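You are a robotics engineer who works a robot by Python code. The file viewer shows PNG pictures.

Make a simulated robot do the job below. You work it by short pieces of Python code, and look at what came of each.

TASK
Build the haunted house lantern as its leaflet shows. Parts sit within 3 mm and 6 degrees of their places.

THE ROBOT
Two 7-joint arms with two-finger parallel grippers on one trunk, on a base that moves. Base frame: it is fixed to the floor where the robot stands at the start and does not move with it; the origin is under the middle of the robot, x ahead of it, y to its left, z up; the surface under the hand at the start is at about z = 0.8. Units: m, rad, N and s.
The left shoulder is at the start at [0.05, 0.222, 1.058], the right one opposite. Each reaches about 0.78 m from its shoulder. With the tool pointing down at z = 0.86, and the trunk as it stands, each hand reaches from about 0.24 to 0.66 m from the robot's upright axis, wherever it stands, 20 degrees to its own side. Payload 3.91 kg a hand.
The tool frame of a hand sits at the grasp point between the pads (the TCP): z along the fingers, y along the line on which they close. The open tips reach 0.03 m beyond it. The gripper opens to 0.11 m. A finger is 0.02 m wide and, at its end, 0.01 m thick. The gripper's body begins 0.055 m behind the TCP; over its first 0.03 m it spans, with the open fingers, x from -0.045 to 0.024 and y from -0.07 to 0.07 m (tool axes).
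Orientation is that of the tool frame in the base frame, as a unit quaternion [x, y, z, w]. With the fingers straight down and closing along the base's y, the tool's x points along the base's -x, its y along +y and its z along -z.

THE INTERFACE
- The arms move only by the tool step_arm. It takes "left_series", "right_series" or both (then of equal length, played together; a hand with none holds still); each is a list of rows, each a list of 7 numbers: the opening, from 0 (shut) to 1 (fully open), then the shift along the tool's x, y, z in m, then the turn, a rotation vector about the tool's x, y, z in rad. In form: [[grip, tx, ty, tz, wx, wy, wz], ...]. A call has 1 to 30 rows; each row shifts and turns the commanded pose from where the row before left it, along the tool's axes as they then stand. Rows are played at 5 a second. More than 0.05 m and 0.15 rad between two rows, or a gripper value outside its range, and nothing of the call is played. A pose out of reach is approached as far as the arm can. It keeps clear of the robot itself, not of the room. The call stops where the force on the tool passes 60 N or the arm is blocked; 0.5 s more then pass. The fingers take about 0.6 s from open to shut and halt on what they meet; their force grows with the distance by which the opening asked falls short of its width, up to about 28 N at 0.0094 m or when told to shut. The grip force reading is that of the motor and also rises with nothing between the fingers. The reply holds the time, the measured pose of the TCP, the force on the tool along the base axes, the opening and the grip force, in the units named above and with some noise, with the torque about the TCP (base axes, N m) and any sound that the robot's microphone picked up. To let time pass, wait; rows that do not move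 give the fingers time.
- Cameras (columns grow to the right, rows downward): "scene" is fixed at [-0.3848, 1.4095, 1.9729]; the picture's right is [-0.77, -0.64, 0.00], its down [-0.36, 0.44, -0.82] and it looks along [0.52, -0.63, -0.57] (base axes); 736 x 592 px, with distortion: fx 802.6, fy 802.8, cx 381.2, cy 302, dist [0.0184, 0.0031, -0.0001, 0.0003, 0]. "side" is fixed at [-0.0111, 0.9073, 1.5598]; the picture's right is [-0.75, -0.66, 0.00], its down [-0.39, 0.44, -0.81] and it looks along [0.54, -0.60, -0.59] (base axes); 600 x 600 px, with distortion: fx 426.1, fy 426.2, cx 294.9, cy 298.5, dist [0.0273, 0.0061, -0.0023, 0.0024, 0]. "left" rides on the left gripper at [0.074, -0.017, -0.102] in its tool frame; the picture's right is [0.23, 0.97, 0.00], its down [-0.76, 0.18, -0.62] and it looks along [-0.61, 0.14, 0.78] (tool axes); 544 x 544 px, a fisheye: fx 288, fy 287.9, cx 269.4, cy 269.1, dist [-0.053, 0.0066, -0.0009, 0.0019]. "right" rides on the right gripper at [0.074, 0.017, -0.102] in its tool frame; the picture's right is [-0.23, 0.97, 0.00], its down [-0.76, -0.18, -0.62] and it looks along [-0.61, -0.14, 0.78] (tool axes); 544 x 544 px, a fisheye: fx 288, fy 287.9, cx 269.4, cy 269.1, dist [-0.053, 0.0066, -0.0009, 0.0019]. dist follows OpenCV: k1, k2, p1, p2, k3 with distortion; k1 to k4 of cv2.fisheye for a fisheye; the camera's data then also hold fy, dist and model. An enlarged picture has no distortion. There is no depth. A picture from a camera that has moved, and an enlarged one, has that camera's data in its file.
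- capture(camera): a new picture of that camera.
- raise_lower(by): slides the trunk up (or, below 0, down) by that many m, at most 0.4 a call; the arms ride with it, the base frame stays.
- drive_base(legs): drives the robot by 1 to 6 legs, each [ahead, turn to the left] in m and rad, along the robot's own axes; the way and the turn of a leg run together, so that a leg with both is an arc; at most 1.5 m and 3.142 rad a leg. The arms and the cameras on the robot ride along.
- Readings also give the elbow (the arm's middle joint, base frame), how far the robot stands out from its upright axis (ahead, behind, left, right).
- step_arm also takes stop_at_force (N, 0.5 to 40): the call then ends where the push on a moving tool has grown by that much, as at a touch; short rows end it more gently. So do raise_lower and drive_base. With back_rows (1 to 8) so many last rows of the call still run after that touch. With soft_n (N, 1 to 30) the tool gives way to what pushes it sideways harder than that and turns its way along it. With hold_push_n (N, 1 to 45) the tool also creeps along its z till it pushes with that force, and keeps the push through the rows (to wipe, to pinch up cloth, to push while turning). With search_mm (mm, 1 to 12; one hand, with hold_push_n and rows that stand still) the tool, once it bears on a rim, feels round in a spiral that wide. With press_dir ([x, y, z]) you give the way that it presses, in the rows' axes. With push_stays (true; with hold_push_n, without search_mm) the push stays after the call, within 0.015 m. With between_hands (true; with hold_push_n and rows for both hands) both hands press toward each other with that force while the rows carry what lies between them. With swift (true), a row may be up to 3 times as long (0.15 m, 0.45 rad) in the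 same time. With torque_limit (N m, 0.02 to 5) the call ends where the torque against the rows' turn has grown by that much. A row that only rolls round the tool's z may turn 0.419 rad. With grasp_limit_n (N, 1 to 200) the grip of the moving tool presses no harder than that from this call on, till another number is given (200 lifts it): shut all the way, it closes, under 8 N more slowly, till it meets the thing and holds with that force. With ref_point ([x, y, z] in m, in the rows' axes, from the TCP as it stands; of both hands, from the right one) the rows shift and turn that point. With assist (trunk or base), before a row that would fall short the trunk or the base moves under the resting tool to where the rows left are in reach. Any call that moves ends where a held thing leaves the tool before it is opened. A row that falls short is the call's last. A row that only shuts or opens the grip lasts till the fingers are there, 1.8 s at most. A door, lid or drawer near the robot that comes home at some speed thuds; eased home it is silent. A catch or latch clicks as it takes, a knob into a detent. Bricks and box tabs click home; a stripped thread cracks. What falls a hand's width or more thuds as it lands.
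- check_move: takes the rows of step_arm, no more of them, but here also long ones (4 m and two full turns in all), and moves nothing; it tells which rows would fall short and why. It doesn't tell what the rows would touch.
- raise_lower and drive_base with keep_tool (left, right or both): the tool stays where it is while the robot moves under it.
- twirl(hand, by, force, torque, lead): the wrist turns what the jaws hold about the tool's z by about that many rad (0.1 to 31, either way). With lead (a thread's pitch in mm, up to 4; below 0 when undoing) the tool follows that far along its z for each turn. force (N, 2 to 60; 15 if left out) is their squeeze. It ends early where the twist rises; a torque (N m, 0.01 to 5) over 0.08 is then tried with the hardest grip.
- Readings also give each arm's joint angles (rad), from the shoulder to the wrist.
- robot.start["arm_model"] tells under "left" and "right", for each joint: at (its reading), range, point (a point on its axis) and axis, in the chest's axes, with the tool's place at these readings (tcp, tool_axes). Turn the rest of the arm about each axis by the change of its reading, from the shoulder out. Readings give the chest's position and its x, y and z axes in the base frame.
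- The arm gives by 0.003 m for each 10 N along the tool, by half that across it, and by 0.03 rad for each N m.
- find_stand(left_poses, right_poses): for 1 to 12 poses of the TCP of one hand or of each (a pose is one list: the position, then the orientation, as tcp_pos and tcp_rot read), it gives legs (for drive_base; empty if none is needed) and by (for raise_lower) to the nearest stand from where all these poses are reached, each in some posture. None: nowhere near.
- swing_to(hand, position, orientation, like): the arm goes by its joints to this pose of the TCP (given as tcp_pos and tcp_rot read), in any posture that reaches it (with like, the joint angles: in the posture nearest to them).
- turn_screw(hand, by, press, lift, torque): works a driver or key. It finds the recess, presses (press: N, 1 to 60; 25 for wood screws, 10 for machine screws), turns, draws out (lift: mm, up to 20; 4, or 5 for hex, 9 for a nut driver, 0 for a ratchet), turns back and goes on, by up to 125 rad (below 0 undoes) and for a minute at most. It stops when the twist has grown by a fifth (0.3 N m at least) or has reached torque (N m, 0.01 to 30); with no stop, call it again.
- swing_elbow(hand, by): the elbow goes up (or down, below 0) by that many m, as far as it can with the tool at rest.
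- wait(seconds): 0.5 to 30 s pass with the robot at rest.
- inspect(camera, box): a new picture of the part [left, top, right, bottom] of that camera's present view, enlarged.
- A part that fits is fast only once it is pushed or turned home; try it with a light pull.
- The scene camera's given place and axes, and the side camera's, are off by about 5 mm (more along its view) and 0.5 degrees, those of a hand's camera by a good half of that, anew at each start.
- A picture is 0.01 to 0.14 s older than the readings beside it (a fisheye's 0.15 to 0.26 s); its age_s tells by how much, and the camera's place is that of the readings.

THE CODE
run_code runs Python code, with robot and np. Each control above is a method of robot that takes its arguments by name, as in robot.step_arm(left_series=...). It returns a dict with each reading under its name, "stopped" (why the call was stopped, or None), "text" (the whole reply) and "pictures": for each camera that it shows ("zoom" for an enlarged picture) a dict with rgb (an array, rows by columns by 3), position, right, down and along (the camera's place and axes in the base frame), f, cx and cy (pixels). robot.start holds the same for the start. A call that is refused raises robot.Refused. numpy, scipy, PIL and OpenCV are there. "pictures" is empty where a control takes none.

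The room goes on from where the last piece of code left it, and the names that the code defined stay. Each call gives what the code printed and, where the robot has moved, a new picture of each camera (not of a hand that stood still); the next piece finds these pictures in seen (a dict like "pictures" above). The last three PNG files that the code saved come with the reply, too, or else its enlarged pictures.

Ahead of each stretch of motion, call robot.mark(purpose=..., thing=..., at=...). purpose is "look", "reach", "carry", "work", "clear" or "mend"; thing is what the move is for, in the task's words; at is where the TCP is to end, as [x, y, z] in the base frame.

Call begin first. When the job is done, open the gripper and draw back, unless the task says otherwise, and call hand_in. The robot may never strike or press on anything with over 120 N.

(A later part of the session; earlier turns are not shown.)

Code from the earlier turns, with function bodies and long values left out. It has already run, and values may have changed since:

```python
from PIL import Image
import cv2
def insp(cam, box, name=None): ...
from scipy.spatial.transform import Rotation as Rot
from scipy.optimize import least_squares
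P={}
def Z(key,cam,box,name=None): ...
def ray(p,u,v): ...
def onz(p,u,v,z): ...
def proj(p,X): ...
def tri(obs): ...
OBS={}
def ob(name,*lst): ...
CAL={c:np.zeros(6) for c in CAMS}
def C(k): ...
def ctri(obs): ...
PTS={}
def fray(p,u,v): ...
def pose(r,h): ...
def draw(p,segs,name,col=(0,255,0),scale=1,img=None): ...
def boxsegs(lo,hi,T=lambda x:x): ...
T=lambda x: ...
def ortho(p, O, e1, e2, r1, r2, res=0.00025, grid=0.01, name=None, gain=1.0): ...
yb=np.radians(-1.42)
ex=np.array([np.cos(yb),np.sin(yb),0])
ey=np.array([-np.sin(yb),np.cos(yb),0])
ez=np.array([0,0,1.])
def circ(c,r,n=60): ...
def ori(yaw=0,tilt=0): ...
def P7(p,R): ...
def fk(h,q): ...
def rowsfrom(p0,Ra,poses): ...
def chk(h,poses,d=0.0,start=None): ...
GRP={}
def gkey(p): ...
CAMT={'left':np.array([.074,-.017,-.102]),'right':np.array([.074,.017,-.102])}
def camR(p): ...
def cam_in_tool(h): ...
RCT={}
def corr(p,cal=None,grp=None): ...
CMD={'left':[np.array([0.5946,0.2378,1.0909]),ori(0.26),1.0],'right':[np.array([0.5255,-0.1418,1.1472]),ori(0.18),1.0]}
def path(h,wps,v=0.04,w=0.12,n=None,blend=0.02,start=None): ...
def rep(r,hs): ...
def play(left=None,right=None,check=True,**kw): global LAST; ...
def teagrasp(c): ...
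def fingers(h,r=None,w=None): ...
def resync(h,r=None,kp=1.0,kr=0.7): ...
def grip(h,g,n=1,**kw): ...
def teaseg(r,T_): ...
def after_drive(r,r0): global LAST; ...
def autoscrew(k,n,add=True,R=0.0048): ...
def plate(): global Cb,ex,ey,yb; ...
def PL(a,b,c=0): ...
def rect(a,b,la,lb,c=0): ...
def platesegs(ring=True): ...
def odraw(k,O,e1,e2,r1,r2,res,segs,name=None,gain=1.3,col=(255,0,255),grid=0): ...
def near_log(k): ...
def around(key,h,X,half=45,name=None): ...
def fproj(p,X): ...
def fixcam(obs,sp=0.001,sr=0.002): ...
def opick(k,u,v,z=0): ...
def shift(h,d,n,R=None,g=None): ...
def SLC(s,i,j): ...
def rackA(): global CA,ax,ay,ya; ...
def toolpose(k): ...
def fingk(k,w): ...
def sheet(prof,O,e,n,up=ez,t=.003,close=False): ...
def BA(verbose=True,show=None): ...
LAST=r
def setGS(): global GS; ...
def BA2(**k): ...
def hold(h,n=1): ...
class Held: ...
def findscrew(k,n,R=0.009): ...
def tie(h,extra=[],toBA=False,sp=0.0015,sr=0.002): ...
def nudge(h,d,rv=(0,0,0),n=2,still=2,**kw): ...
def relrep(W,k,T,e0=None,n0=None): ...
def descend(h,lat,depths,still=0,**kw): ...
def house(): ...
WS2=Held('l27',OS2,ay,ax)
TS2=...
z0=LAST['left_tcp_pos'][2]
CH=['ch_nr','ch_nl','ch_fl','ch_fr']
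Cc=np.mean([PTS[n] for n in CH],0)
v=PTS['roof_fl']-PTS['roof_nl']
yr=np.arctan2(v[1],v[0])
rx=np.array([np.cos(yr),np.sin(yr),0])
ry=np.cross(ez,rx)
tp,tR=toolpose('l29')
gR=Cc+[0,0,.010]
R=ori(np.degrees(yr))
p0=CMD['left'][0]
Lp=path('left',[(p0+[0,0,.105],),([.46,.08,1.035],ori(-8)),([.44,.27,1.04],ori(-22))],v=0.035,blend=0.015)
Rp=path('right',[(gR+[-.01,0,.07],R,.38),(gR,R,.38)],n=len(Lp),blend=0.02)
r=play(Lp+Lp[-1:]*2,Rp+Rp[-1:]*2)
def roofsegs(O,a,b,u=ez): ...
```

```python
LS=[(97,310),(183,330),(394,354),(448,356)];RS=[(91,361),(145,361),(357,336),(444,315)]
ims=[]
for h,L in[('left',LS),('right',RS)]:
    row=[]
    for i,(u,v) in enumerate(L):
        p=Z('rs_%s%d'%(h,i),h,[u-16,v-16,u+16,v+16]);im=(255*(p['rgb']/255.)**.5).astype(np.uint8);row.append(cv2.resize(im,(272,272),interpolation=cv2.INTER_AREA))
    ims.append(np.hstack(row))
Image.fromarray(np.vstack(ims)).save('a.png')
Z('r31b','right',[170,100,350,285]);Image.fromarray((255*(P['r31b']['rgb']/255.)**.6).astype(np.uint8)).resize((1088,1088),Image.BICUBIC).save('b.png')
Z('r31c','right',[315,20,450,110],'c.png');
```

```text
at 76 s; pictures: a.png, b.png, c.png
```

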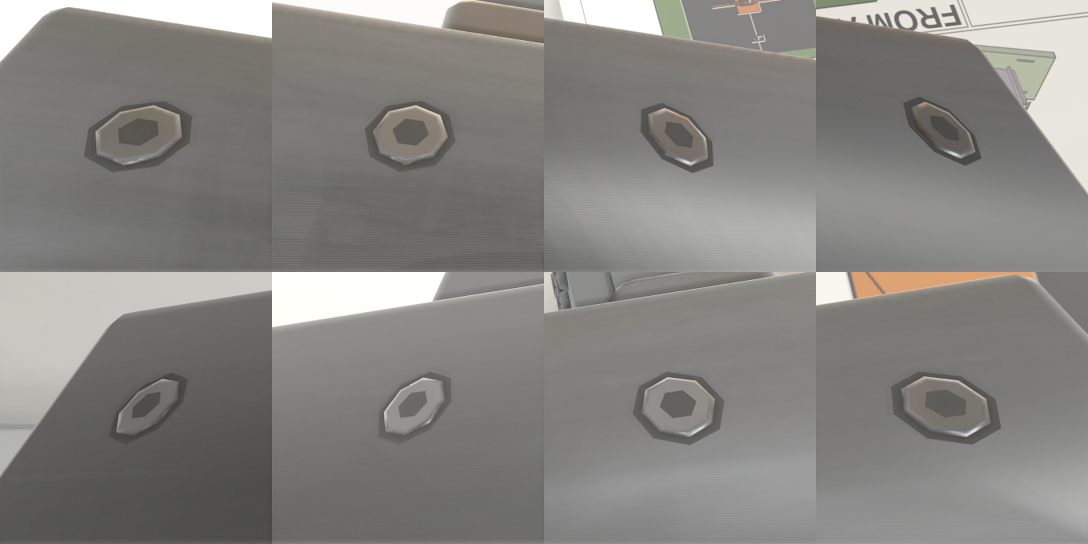

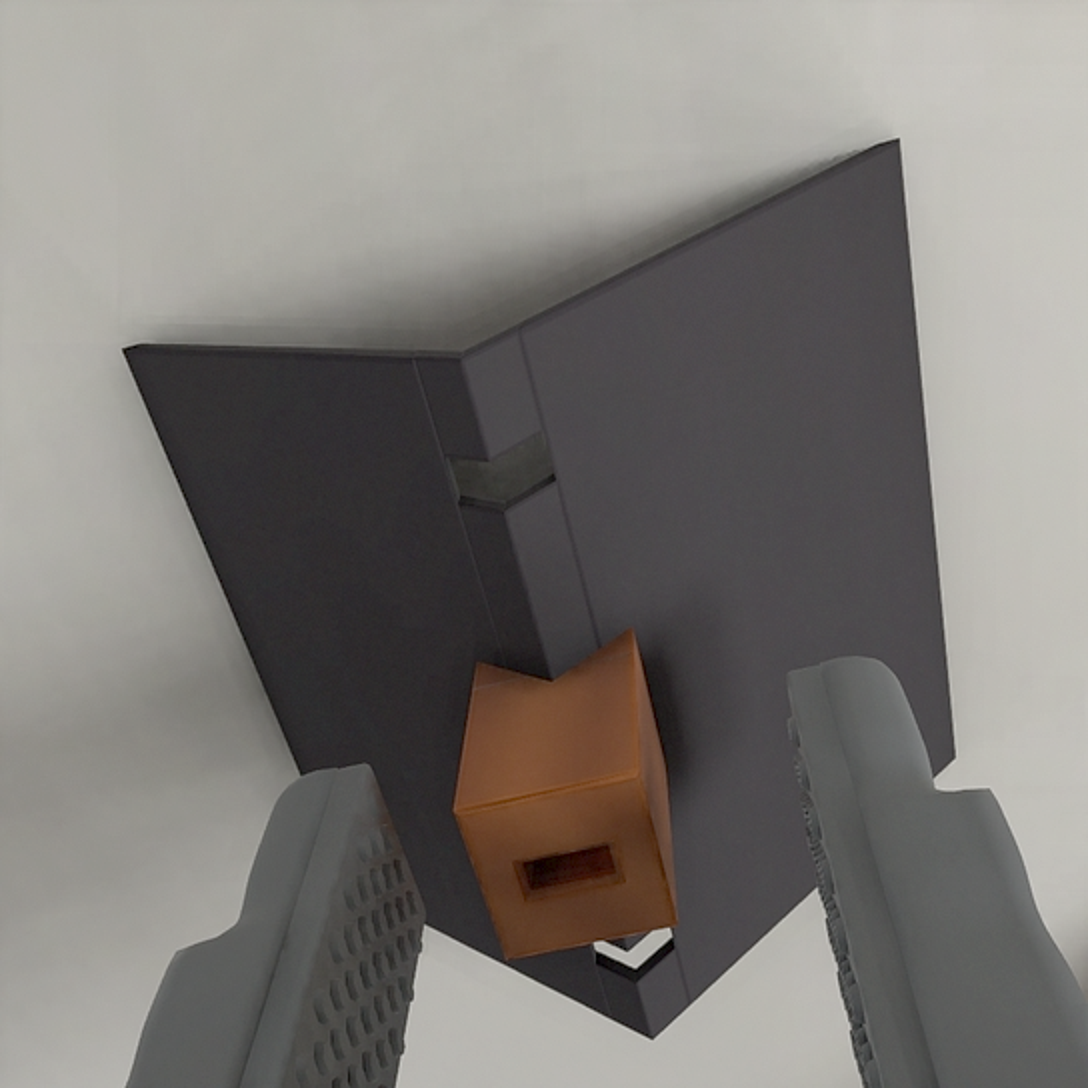

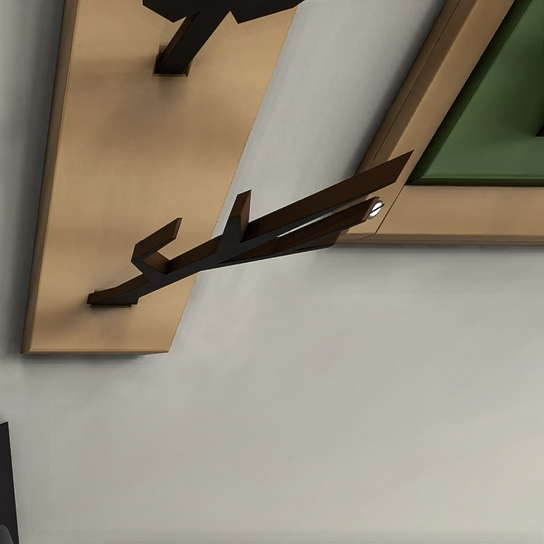

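```python
def h2(u,v): return ((u+.5)/2-.5,(v+.5)/2-.5)
for n,uv in dict(roof_nr=(122,349),roof_nl=(899,139),roof_fl=(955,757),rid_n=(461,358),rid_f=(653,1039),ch_nr=(453,812),ch_nl=(641,775),ch_fl=(679,924),ch_fr=(505,960),chim=(569,871)).items(): ob(n,('r31b',)+h2(*uv))
for n,uv in dict(roof_nr=(54,168),roof_nl=(418,92),roof_fl=(473,341),rid_n=(227,246),rid_f=(308,498),ch_nr=(224,420),ch_nl=(299,406),ch_fl=(314,462),ch_fr=(243,474),chim=(270,440)).items(): ob(n,('r30roof',)+uv)
ob('rid_n',('r1roof',171,263),('r0roof',175,283));ob('rid_f',('r1roof',330,495),('r0roof',306,459),('d1roof',197,168))
ob('B_fl',('r31c',168,351));ob('treetip',('r31c',412,152));ob('B_fr',('r31c',30,351),('r0B',264,467),('r0roof',308,80),('d1roof',412,380))
BA2(verbose=False,show=CH+['chim','roof_nl','roof_fl','roof_nr','rid_n','rid_f','B_fl','B_fr','treetip']);print(GRP[gkey(P['r31b'])]*1000)
RSO={'left':[(138,132),(138,132),(134,134),(128,133)],'right':[(146,133),(142,132),(134,132),(129,132)]}
TC={h:(CAMT[h]+RCT[h]@CAL[h][:3],RCT[h]@Rot.from_rotvec(CAL[h][3:]).as_matrix()) for h in CAMT}
def railpts(h,o,R):
    out=[]
    for i,(u,v) in enumerate(RSO[h]):
        p=P['rs_%s%d'%(h,i)];d=R@np.array([(2*u+.5-p['cx'])/p['f'],(2*v+.5-p['cy'])/p['f'],1]);out.append(o+d*(0.0245-o[0])/d[0])
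    return np.array(out)
Lr=railpts('left',*TC['left']);print(Lr*1000);print(railpts('right',*TC['right'])*1000)
Cc=np.mean([PTS[n] for n in CH],0);v=PTS['rid_f']-PTS['rid_n']+PTS['roof_fl']-PTS['roof_nl'];yr=np.arctan2(v[1],v[0]);rx=np.array([np.cos(yr),np.sin(yr),0]);ry=np.cross(ez,rx)
print(Cc,np.degrees(yr))
for n in CH+['chim','roof_nl','roof_fl','roof_nr','rid_n','rid_f']: print(n,np.round([(PTS[n]-Cc)@a*1000 for a in(rx,ry,ez)],1))
```

```text
B_fl [ 0.5688 -0.166   0.8201] [0.5 0.4 0.7] [0.4 0.4 0.5 0.2]
treetip [ 0.5509 -0.1968  0.9172] [0.5 0.4 0.8] [0.1 0.2 0.3 0.9 0.3 1. ]
chim [ 0.6487 -0.2741  0.8783] [0.6 0.5 0.8] [0.3 0.3 0.1 0.1 0.2 0.3 0.1]
E_tr [ 0.8412 -0.1752  1.0667] [5.2 6.7 3.5] [1.3 1.3]
roof_nl [ 0.5974 -0.2348  0.8016] [0.5 0.5 0.8] [0.4 0.3 0.4 0.  0.3]
roof_fl [ 0.6793 -0.217   0.8009] [0.6 0.5 0.9] [0.2 0.2 0.2 0.3 0.2]
roof_nr [ 0.6185 -0.3319  0.8003] [0.7 0.6 1.2] [0.1 0.2 0.  0.1]
ch_nr [ 0.642  -0.2849  0.8782] [0.7 0.5 0.9] [0.8 0.2 0.2 0.2 0.2]
ch_nl [ 0.6382 -0.2671  0.8788] [0.6 0.5 0.9] [0.2 0.4 0.4 0.2 0.4]
ch_fl [ 0.6555 -0.2632  0.8787] [0.7 0.5 0.9] [0.6 0.9 0.2 0.2 0.4]
ch_fr [ 0.6593 -0.281   0.8787] [0.7 0.5 0.9] [0.4 0.2 0.2 0.1 0.1]
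rid_n [ 0.6078 -0.2831  0.8544] [0.7 0.5 1. ] [0.2 0.3 0.5 0.2]
rid_f [ 0.6897 -0.2654  0.8552] [0.7 0.5 0.9] [0.2 0.1 0.  0.3 0.3]
B_fr [ 0.5667 -0.2313  0.8203] [0.6 0.5 0.9] [0.7 0.3 0.1 3.9]
scene [-1.59 -2.56 -3.73] [ 0.23 -0.01  0.05] sd [2.  1.8 2. ]
side [2.49 3.85 3.43] [ 0.13 -0.17  0.01] sd [1.3 1.3 1.3]
left [-0.67  0.98  1.68] [-0.04  0.01  0.2 ] sd [0.4 0.6 0.6]
right [1.49 0.95 0.07] [ 0.26 -0.15  0.09] sd [0.6 0.8 0.8]
plate [ 0.458  -0.0057  0.8125] -1.495168970799431
[0.483  0.1938 0.8201] -1.3363523835818518 [(np.float64(0.07790065823619562), np.float64(8.380209241968427e-05)), (np.float64(0.025835824396379676), np.float64(0.0002704221008038845))]
[-0.4101  0.5181 -0.5088 -0.1323  0.026  -1.0163]
[[ 24.5    -44.9824 -65.2386]
 [ 24.5    -24.4824 -65.1774]
 [ 24.5     25.5152 -64.9965]
 [ 24.5     45.8488 -65.3676]]
[[ 24.5    -45.507  -67.4116]
 [ 24.5    -24.761  -67.3459]
 [ 24.5     25.3641 -67.1888]
 [ 24.5     45.952  -67.1642]]
[ 0.6487 -0.274   0.8786] 12.237584439401529
ch_nr [-8.9 -9.2 -0.4]
ch_nl [-8.9  9.   0.2]
ch_fl [8.9 9.1 0.1]
ch_fr [ 8.8 -9.   0.1]
chim [-0.  -0.1 -0.3]
roof_nl [-41.9  49.2 -77. ]
roof_fl [ 42.   49.3 -77.7]
roof_nr [-41.8 -50.1 -78.3]
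rid_n [-41.9  -0.2 -24.2]
rid_f [ 41.8  -0.2 -23.4]
at 76 s; pictures: none, as the robot has not moved
```

```python
OBS['B_fr']=OBS['B_fr'][:3]
CAMT['right']=np.array([.074,.0168,-.0999])
BA2(verbose=False,show=['B_fr'])
Cc=np.mean([PTS[n] for n in CH],0)
def roofsegs(O,a,b,u=ez):
    f=lambda x,y,z:O+a*x+b*y+u*z
    s=[[f(x,-.0495,-.0768),f(x,0,-.0238),f(x,.0495,-.0768)] for x in(-.042,.042)]+[[f(-.042,y,z),f(.042,y,z)] for y,z in[(-.0495,-.0768),(.0495,-.0768),(0,-.0238)]]
    s+=[[f(i*.009,j*.009,0) for i,j in[(-1,-1),(1,-1),(1,1),(-1,1),(-1,-1)]]]
    for c in(-.03,.03): s+=[[f(c-.0023,-.0047,-.029),f(c-.0023,0,-.0238),f(c-.0023,.0047,-.029),f(c+.0023,.0047,-.029),f(c+.0023,0,-.0238),f(c+.0023,-.0047,-.029),f(c-.0023,-.0047,-.029)]]
    return [np.array(x) for x in s]
draw(C('r31b'),fingk('r31b',LAST['right_gripper_width'])+roofsegs(Cc,rx,ry),'a.png',scale=1.7)
tp,tR=toolpose('r31b');print(tp,LAST['right_tcp_pos'],[(tp-Cc)@a*1000 for a in(rx,ry,ez)],(tR*ori(np.degrees(yr)).inv()).as_rotvec())
```

```text
E_tr [ 0.8412 -0.1754  1.0667] [5.2 6.6 3.5] [1.3 1.3]
B_fr [ 0.5669 -0.2313  0.8202] [0.6 0.5 0.9] [0.5 0.5 0. ]
scene [-1.62 -2.53 -3.72] [ 0.23 -0.01  0.05] sd [2.  1.8 2. ]
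side [2.33 3.81 3.39] [ 0.13 -0.16  0.01] sd [1.3 1.3 1.3]
left [-0.67  0.98  1.67] [-0.04  0.01  0.2 ] sd [0.4 0.6 0.6]
right [1.48 0.95 0.11] [ 0.26 -0.15  0.09] sd [0.6 0.8 0.8]
plate [ 0.458  -0.0057  0.8125] -1.4935232882969238
[0.483  0.1938 0.8201] -1.335385193672487 [(np.float64(0.07789986128273194), np.float64(8.511456676920302e-05)), (np.float64(0.02583382322386371), np.float64(0.0002712656870101825))]
[ 0.6505 -0.2713  0.8923] [0.6493, -0.2716, 0.8933] [np.float64(2.3422993837339465), np.float64(2.292732006428324), np.float64(13.692525191356108)] [ 0.0046  0.0029 -0.0031]
at 76 s; pictures: a.png
```

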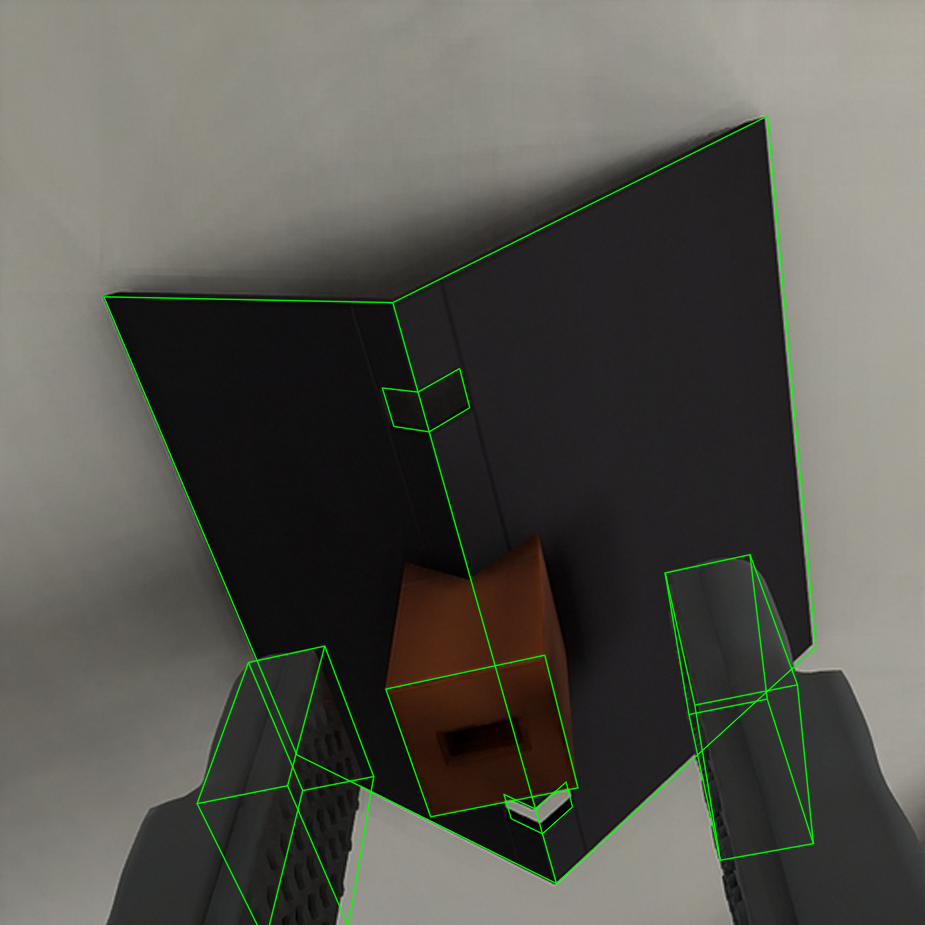

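```python
CMD['right'][0]=tp.copy()
p0,R_,g_=CMD['right'];b=p0-rx*.0025-ry*.0025-ez*.005
r=play(right=[(p0+(b-p0)*.6,R_,.33),(b,R_,.27),(b,R_,.24)],check=False)
r=grip('right',0.0)
Z('r32','right',[170,100,350,285])
draw(C('r32'),roofsegs(Cc,rx,ry),'c.png',scale=1.6)
tp,tR=toolpose('r32');print(tp,[(tp-Cc)@a*1000 for a in(rx,ry,ez)],(tR*ori(np.degrees(yr)).inv()).as_rotvec())
RF=Held('r32',Cc,rx,ry);print(RF.O,RF.e,RF.up)
if 0.014<r['right_gripper_width']<0.02:
    CMD['right'][0]=tp.copy()
    TR=PL(.0152,-.0138,.142);tgt,Rt=RF.tool_for(TR,ex);R=Rot.from_euler('z',yb-yr+0.002)*CMD['right'][1];print(tgt)
    robot.mark(purpose='carry',thing='roof',at=list(tgt))
    p0=CMD['right'][0]
    Lp=path('right',[(p0+[0,0,.06],),(np.r_[.62,-.235,1.04],ori(8)),(tgt+[0.01,-0.045,.088],R),(tgt+[0,0,.07],R),(tgt+[0,0,.022],R)],v=0.035,blend=0.012);print(len(Lp))
    r=play(right=Lp+Lp[-1:]*2)
    o=tie('right',toBA=True);Z('r33','right',[170,90,350,285])
    O,e,n,u=relrep(RF,'r33',TR,e0=ex)
    draw(C('r33'),roofsegs(O,e,n,u)+house(),'a.png',scale=1.6)
    Z('d33','side',[350,240,420,310]);draw(C('d33'),roofsegs(O,e,n,u),'b.png',scale=1.4)
```

```text
right t 76.7 pos [ 0.6479 -0.2759  0.885 ] err mm [-0.7 -1.7 -2.3] rot mrad [4.  0.4 3.7] F [-0.3, -0.7, -0.4] T [0.0, 0.01, 0.02] w 0.0264 gf 0.1 q [1.724, 0.536, -1.857, 0.909, -1.333, 1.491, -3.014] chest z 1.0593
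["right joints allow a turn about the tool's z of: [6.109, 0.0]"]
right t 77.3 pos [ 0.6479 -0.2759  0.8851] err mm [-0.7 -1.7 -2.2] rot mrad [4.  0.4 3.7] F [-0.1, -0.4, 0.5] T [0.04, 0.04, 0.0] w 0.0174 gf 27.9 q [1.724, 0.538, -1.857, 0.909, -1.333, 1.491, -3.014] chest z 1.0593
["right joints allow a turn about the tool's z of: [6.109, 0.0]"]
[ 0.6492 -0.2762  0.886 ] [np.float64(0.03860475947780189), np.float64(-2.2076363248036257), np.float64(7.3425030187856954)] [0.0074 0.004  0.0057]
[0.     0.     0.0074] [-1.      0.     -0.0023] [ 0.0023  0.     -1.    ]
[ 0.4728 -0.0199  0.9653]
16
right t 81.0 pos [ 0.4725 -0.021   0.9857] err mm [-0.3 -1.1 -1.6] rot mrad [ 4.  -0.   2.9] F [0.3, -0.1, 0.1] T [-0.01, -0.02, 0.0] w 0.0174 gf 27.7 q [2.019, 0.307, -1.74, 1.625, -1.147, 1.522, -1.847] chest z 1.057
["right joints allow a turn about the tool's z of: [5.411, -1.222]"]
sc_nr ok; sc_nl ok; sc_fr no; sc_fl ok; fix [ 0.9 -1.8 -0.1 -0.6 -0.1  1.2] res mm [0.09 0.08 0.04]
rel mm [-0.28 -1.21 21.14] yaw mrad 7.4 lean x,y -4.1 -4.5
at 81 s; pictures: scene, right, side, c.png, a.png, b.png
```

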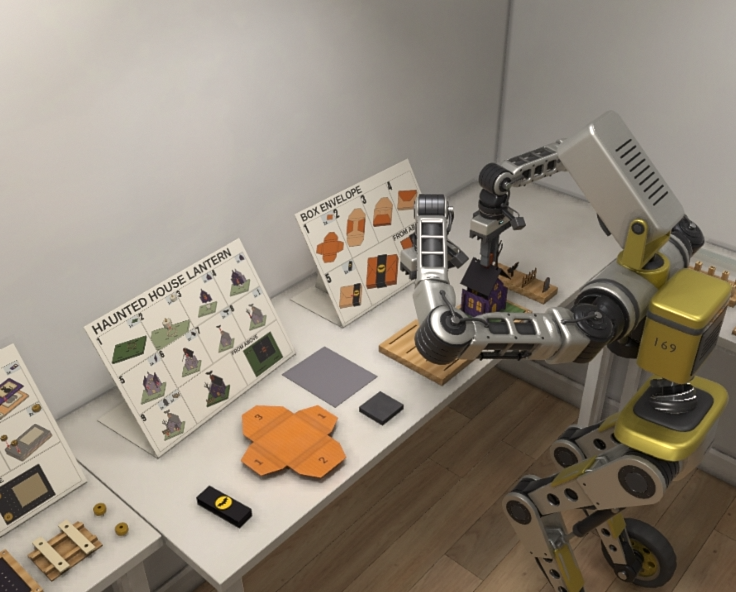

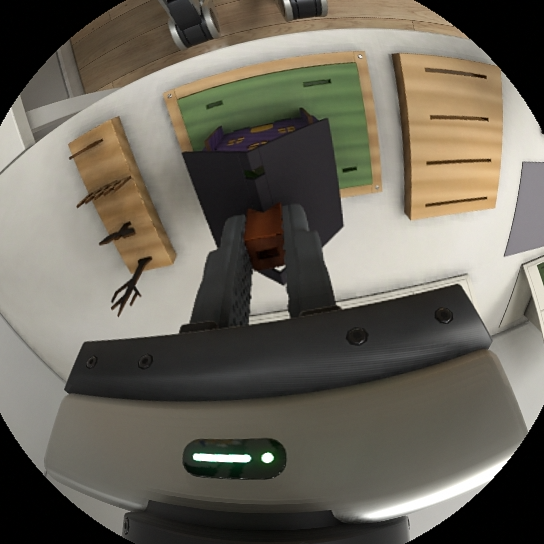

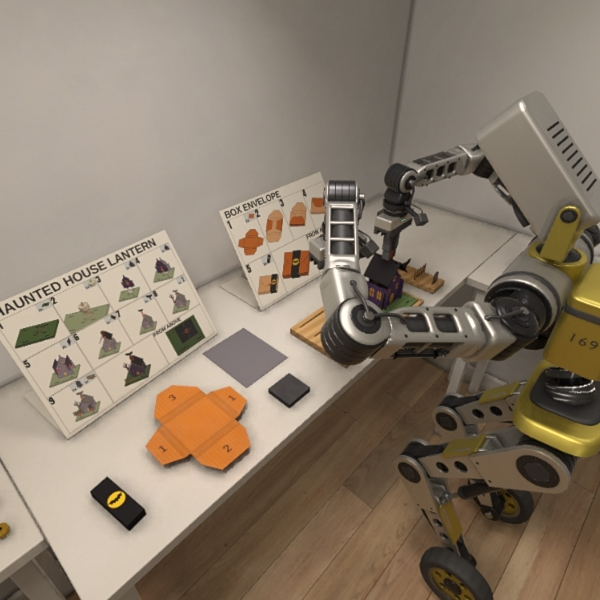

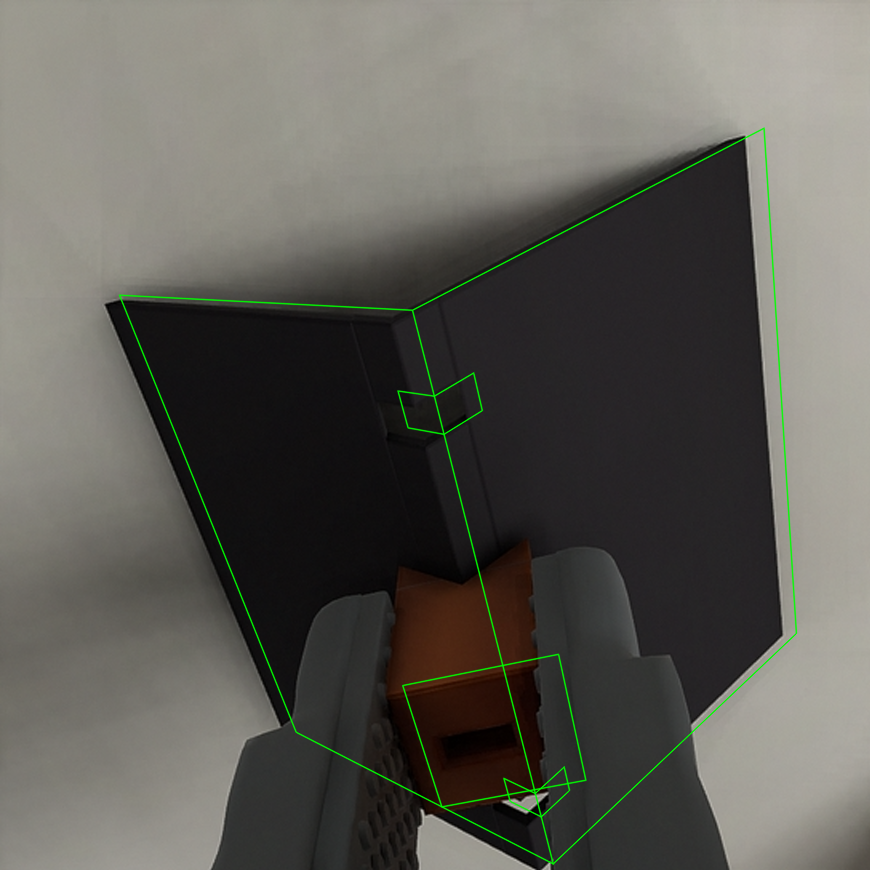

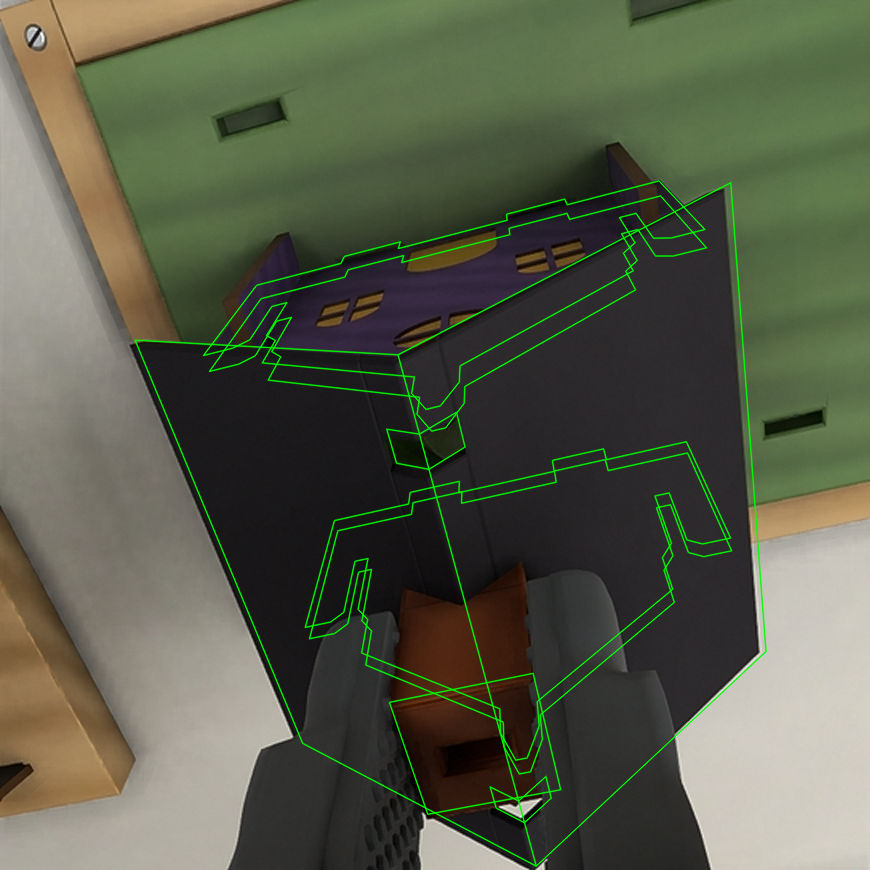

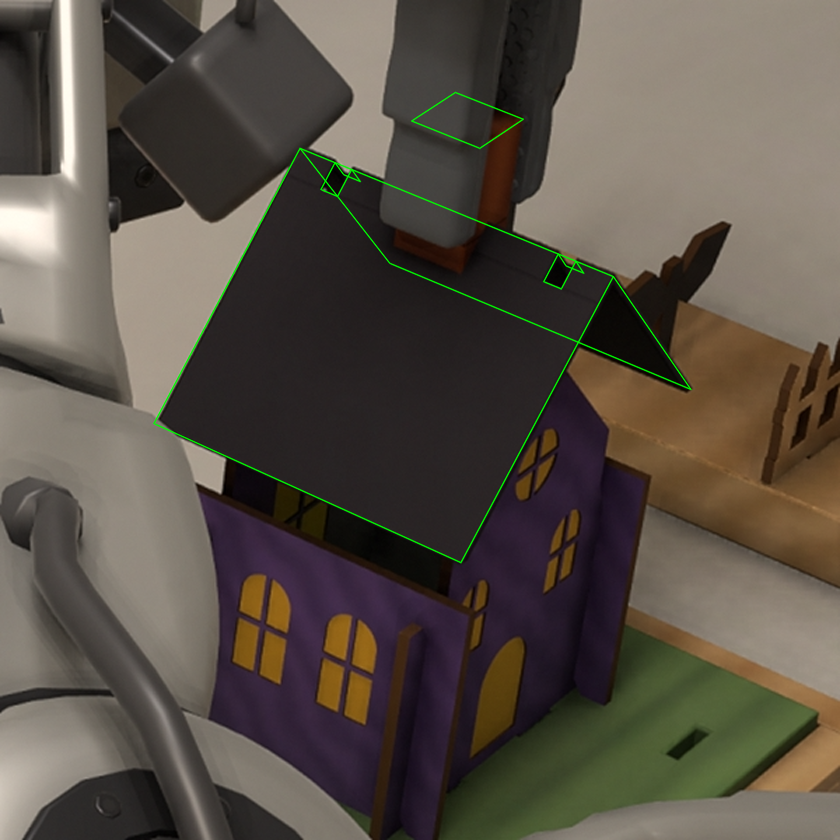

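```python
Image.fromarray((255*(P['r33']['rgb']/255.)**.6).astype(np.uint8)).resize((1088,1088),Image.BICUBIC).save('a.png')
o=tie('left');Z('l33','left',[10,170,110,290]);draw(C('l33'),roofsegs(O,e,n,u),'b.png',scale=1.5)
Z('s33','scene',[450,250,520,320]);draw(C('s33'),roofsegs(O,e,n,u),'c.png',scale=1.3);
```

```text
sc_nr ok; sc_nl ok; sc_fr no; sc_fl ok; fix [-0.4 -0.3 -0.5  0.3  0.5  0.5] res mm [0.02 0.06 0.04]
at 81 s; pictures: a.png, b.png, c.png
```

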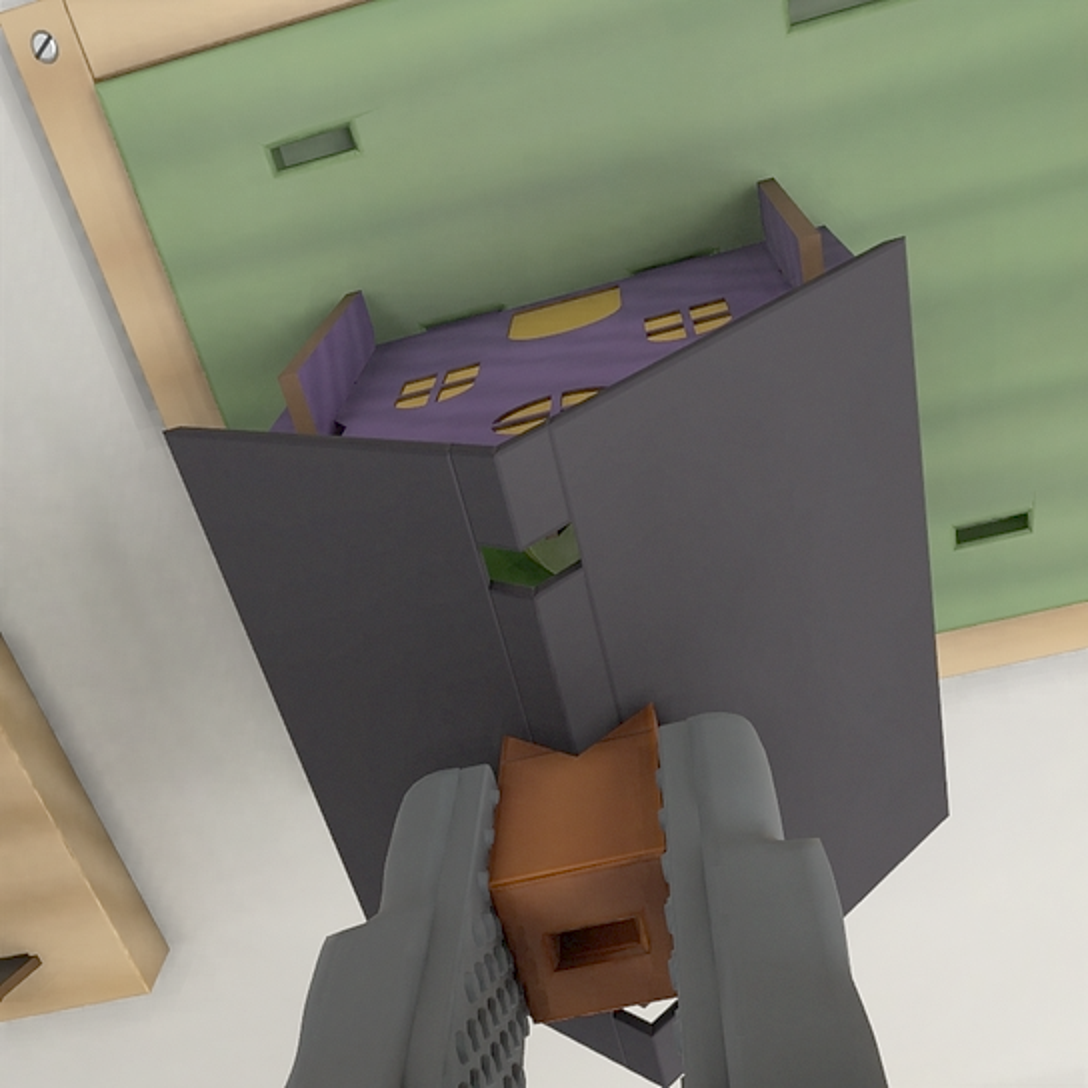

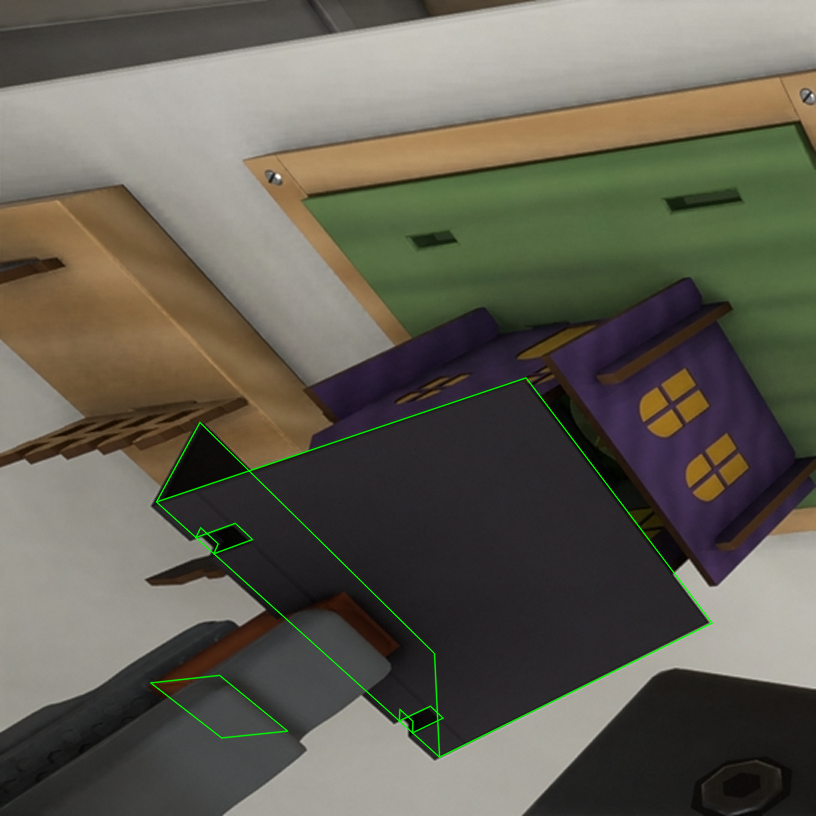

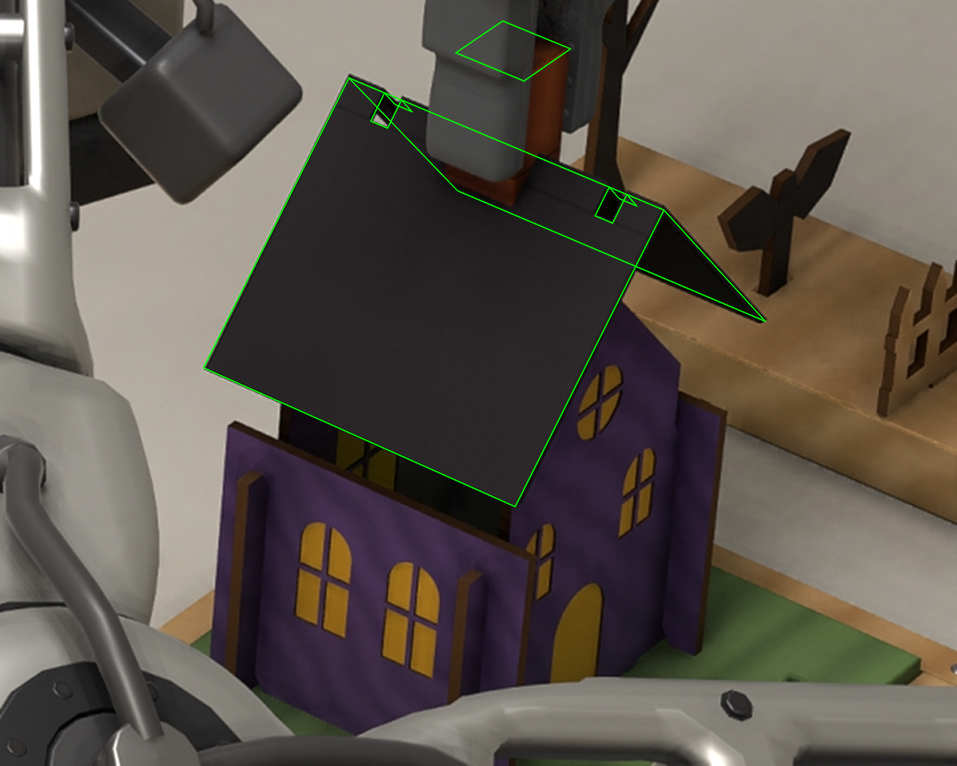

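```python
RM=dict(roof_nr=(-.042,-.0495,-.0772),roof_nl=(-.042,.0495,-.0772),roof_fl=(.042,.0495,-.0772),rid_n=(-.042,0,-.0238),rid_f=(.042,0,-.0238),chim=(0,0,0),ch_nr=(-.009,-.009,0))
def sc_(u,v,s): return ((u+.5)/s-.5,(v+.5)/s-.5)
def fitpose(obs,O,e,n,u,sp=0.002,sr=0.015):
    B=np.stack([e,n,u],1)
    def f(x):
        R=Rot.from_rotvec(x[3:]).as_matrix()@B;r=[x/[sp,sp,sp,sr,sr,sr]]
        for k,m,a,b in obs:
            o,d=ray(C(k),a,b);w=O+x[:3]+R@np.array(m)-o;r.append((w-d*(w@d))/.0002)
        return np.concatenate(r)
    s=least_squares(f,np.zeros(6),x_scale=.001);R=Rot.from_rotvec(s.x[3:]).as_matrix()@B
    print('dpose',np.round(s.x*1000,1),'res',np.round(np.linalg.norm(s.fun[6:].reshape(-1,3),axis=1)*.2,2));return O+s.x[:3],R[:,0],R[:,1],R[:,2]
obs=[('r33',RM[k])+sc_(*uv,2) for k,uv in dict(roof_nr=(163,431),roof_nl=(905,237),roof_fl=(949,815),rid_n=(497,451),rid_f=(667,1088),chim=(597,942),ch_nr=(492,888)).items()]
obs+=[('l33',RM[k])+sc_(*uv,1.5) for k,uv in dict(rid_n=(152,505),rid_f=(435,759),roof_nl=(527,377),roof_fl=(711,623)).items()]
O,e,n,u=fitpose(obs,*RF.world('r33'))
RF=Held('r33',O,e,n,u,flat=False);O,e,n,u=relrep(RF,'r33',TR,e0=ex)
print('notch rel',[(O-u*.028-TR)@a*1000 for a in(ex,ey)])
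```

```text
dpose [  0.5   0.1   0.6 -14.6   1.9  -3.6] res [0.28 0.29 0.22 0.09 0.12 0.22 0.44 0.35 0.51 0.66 0.19]
rel mm [ 0.21 -1.1  21.74] yaw mrad 3.8 lean x,y -2.6 10.1
notch rel [np.float64(0.28133398521951675), np.float64(-1.3793682293681628)]
at 81 s; pictures: none, as the robot has not moved
```

```python
z0=LAST['right_tcp_pos'][2]
r=descend('right',-ex*.0002+ey*.0014,[.001,.003,.005,.007,.009,.012,.015,.018,.020,.022,.0235,.025,.026],stop_at_force=5)
print('sank',z0-r['right_tcp_pos'][2])
o=tie('right');Z('r34','right',[170,90,350,285])
O,e,n,u=relrep(RF,'r34',TR,e0=ex)
Image.fromarray((255*(P['r34']['rgb']/255.)**.6).astype(np.uint8)).resize((816,816),Image.BICUBIC).save('a.png')
Z('s34','scene',[450,250,520,320]);draw(C('s34'),[],'b.png',scale=1.2);
```

```text
right t 84.2 pos [ 0.472  -0.0188  0.9642] err mm [-0.7 -0.3  2.9] rot mrad [ 4.  -0.   2.9] F [0.1, 0.4, 1.0] T [0.07, 0.01, -0.03] w 0.0174 gf 28.1 q [1.983, 0.305, -1.758, 1.651, -1.185, 1.482, -1.827] chest z 1.057
STOPPED stopped in row 13 (right hand): the force on the tool changed by as much as was asked; the commanded pose now lies on the row's line, as far along as the tool got
["right joints allow a turn about the tool's z of: [5.411, -1.222]", "stopped in row 13 (right hand): the force on the tool changed by as much as was asked; the commanded pose now lies on the row's line, as far along as the tool got"]
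sank 0.021500000000000075
sc_nr ok; sc_nl ok; sc_fr ok; sc_fl ok; fix [0.1 0.8 0.5 0.7 0.1 0.4] res mm [0.04 0.06 0.05 0.06]
rel mm [ 0.01  0.87 -0.62] yaw mrad 3.5 lean x,y -1.0 8.1
at 84 s; pictures: scene, right, side, a.png, b.png
```

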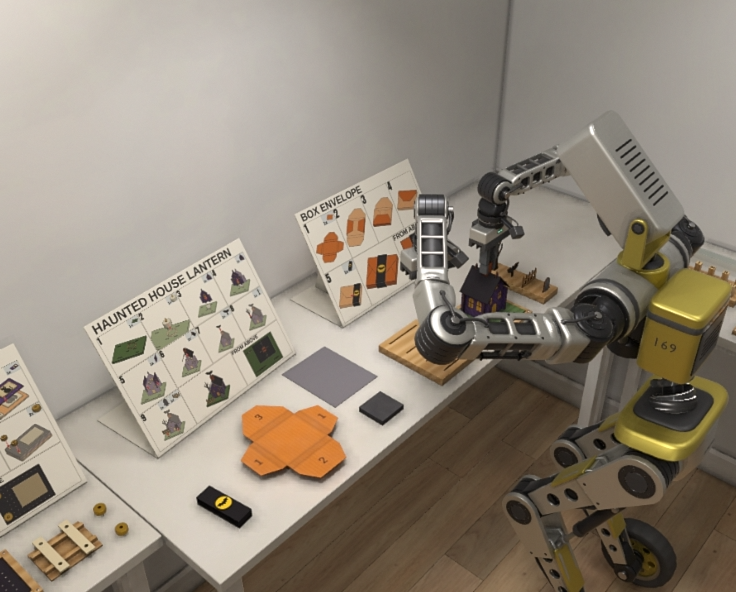

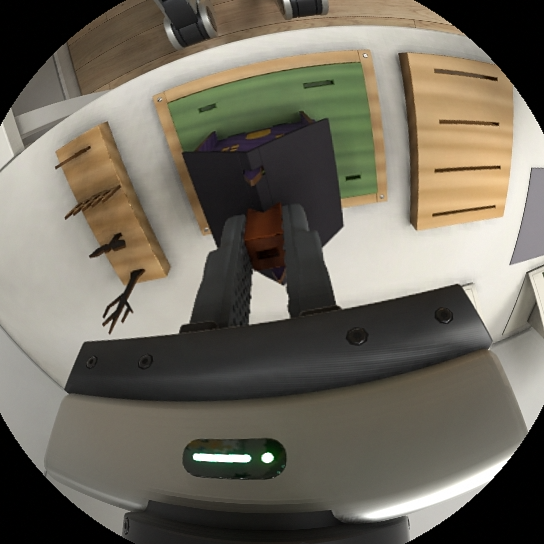

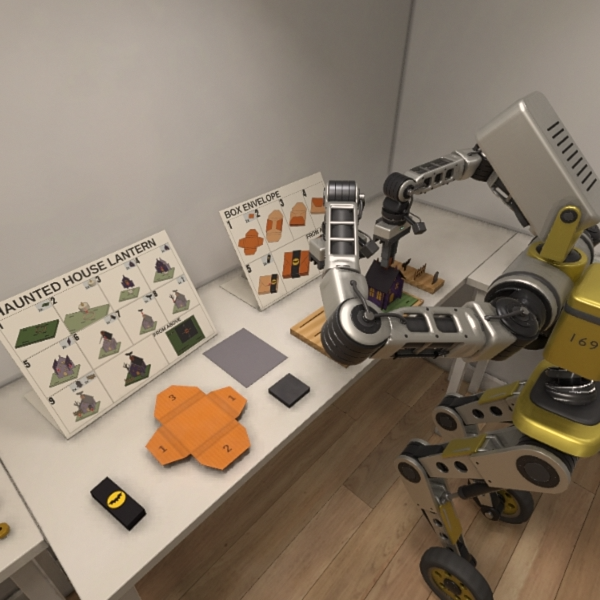

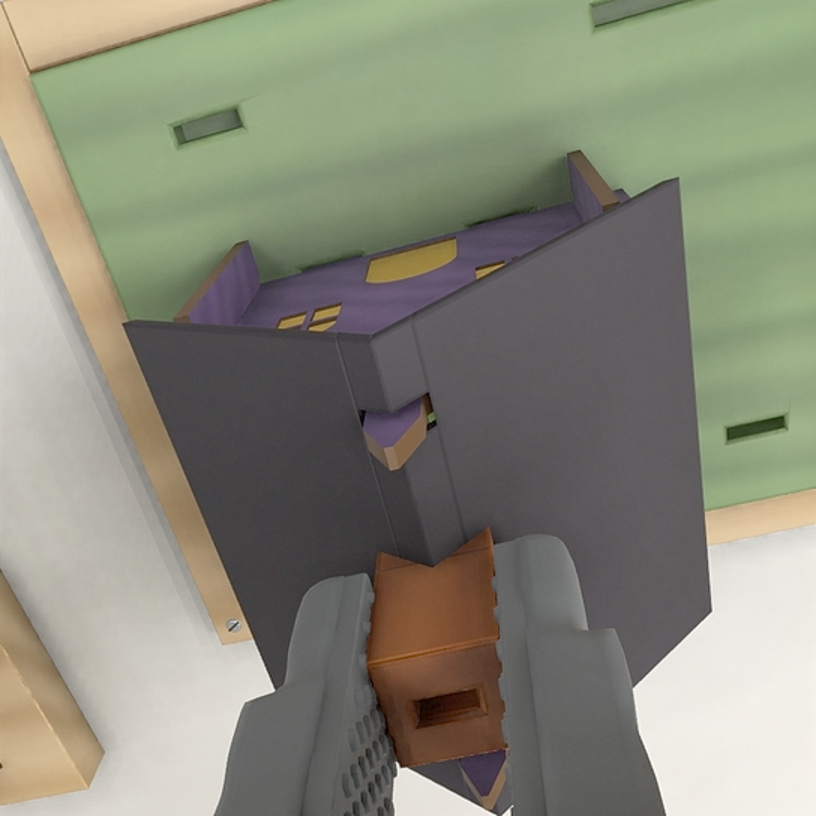

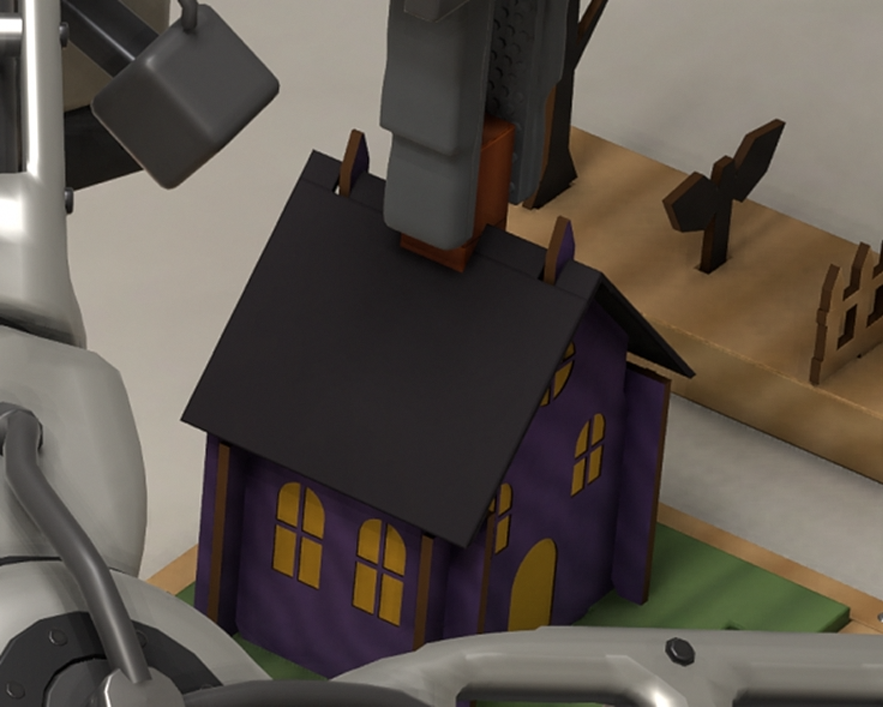

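```python
def rackB():
    global CB,yB,bx,by
    v=PTS['B_fl']-PTS['B_nl']+PTS['B_fr']-PTS['B_nr'];yB=np.arctan2(v[1],v[0]);CB=np.mean([PTS[n] for n in['B_nl','B_nr','B_fl','B_fr']],0);bx=np.array([np.cos(yB),np.sin(yB),0]);by=np.cross(ez,bx);print(CB,np.degrees(yB),(PTS['treetip']-CB)@bx,(PTS['treetip']-CB)@by)
rackB()
Z('s34B','scene',[480,235,565,305]);Z('r34B','right',[45,110,185,340])
ims=[]
for a,k in[(.026,'s34B'),(-.026,'s34B'),(-.078,'s34B')]:
    ims.append(ortho(C(k),CB+bx*(a-.0015),-by,ez,(-.04,.04),(-.005,.045),0.00015,gain=1.8))
ims2=[ortho(C('r34B'),CB+bx*(a-.0015),-by,ez,(-.04,.04),(-.005,.045),0.00015,gain=1.8) for a in(.026,-.026,-.078)]
Image.fromarray(np.vstack([np.hstack(ims[:2]),np.hstack(ims2[:2])])).save('a.png')
Image.fromarray(np.vstack([ims[2],ortho(C('d0B'),CB+bx*(-.078-.0015),-by,ez,(-.04,.04),(-.005,.045),0.00015,gain=1.8)])).save('b.png')
Image.fromarray(np.hstack([ortho(C(k),CB+bx*(.078-.0015),-by,ez,(-.03,.03),(-.005,.105),0.00015,gain=1.8) for k in['s0B','r34B']])).save('c.png')
```

```text
[ 0.473  -0.196   0.8202] -1.598392653032103 0.0779530167998961 0.001354065263354058
at 84 s; pictures: a.png, b.png, c.png
```

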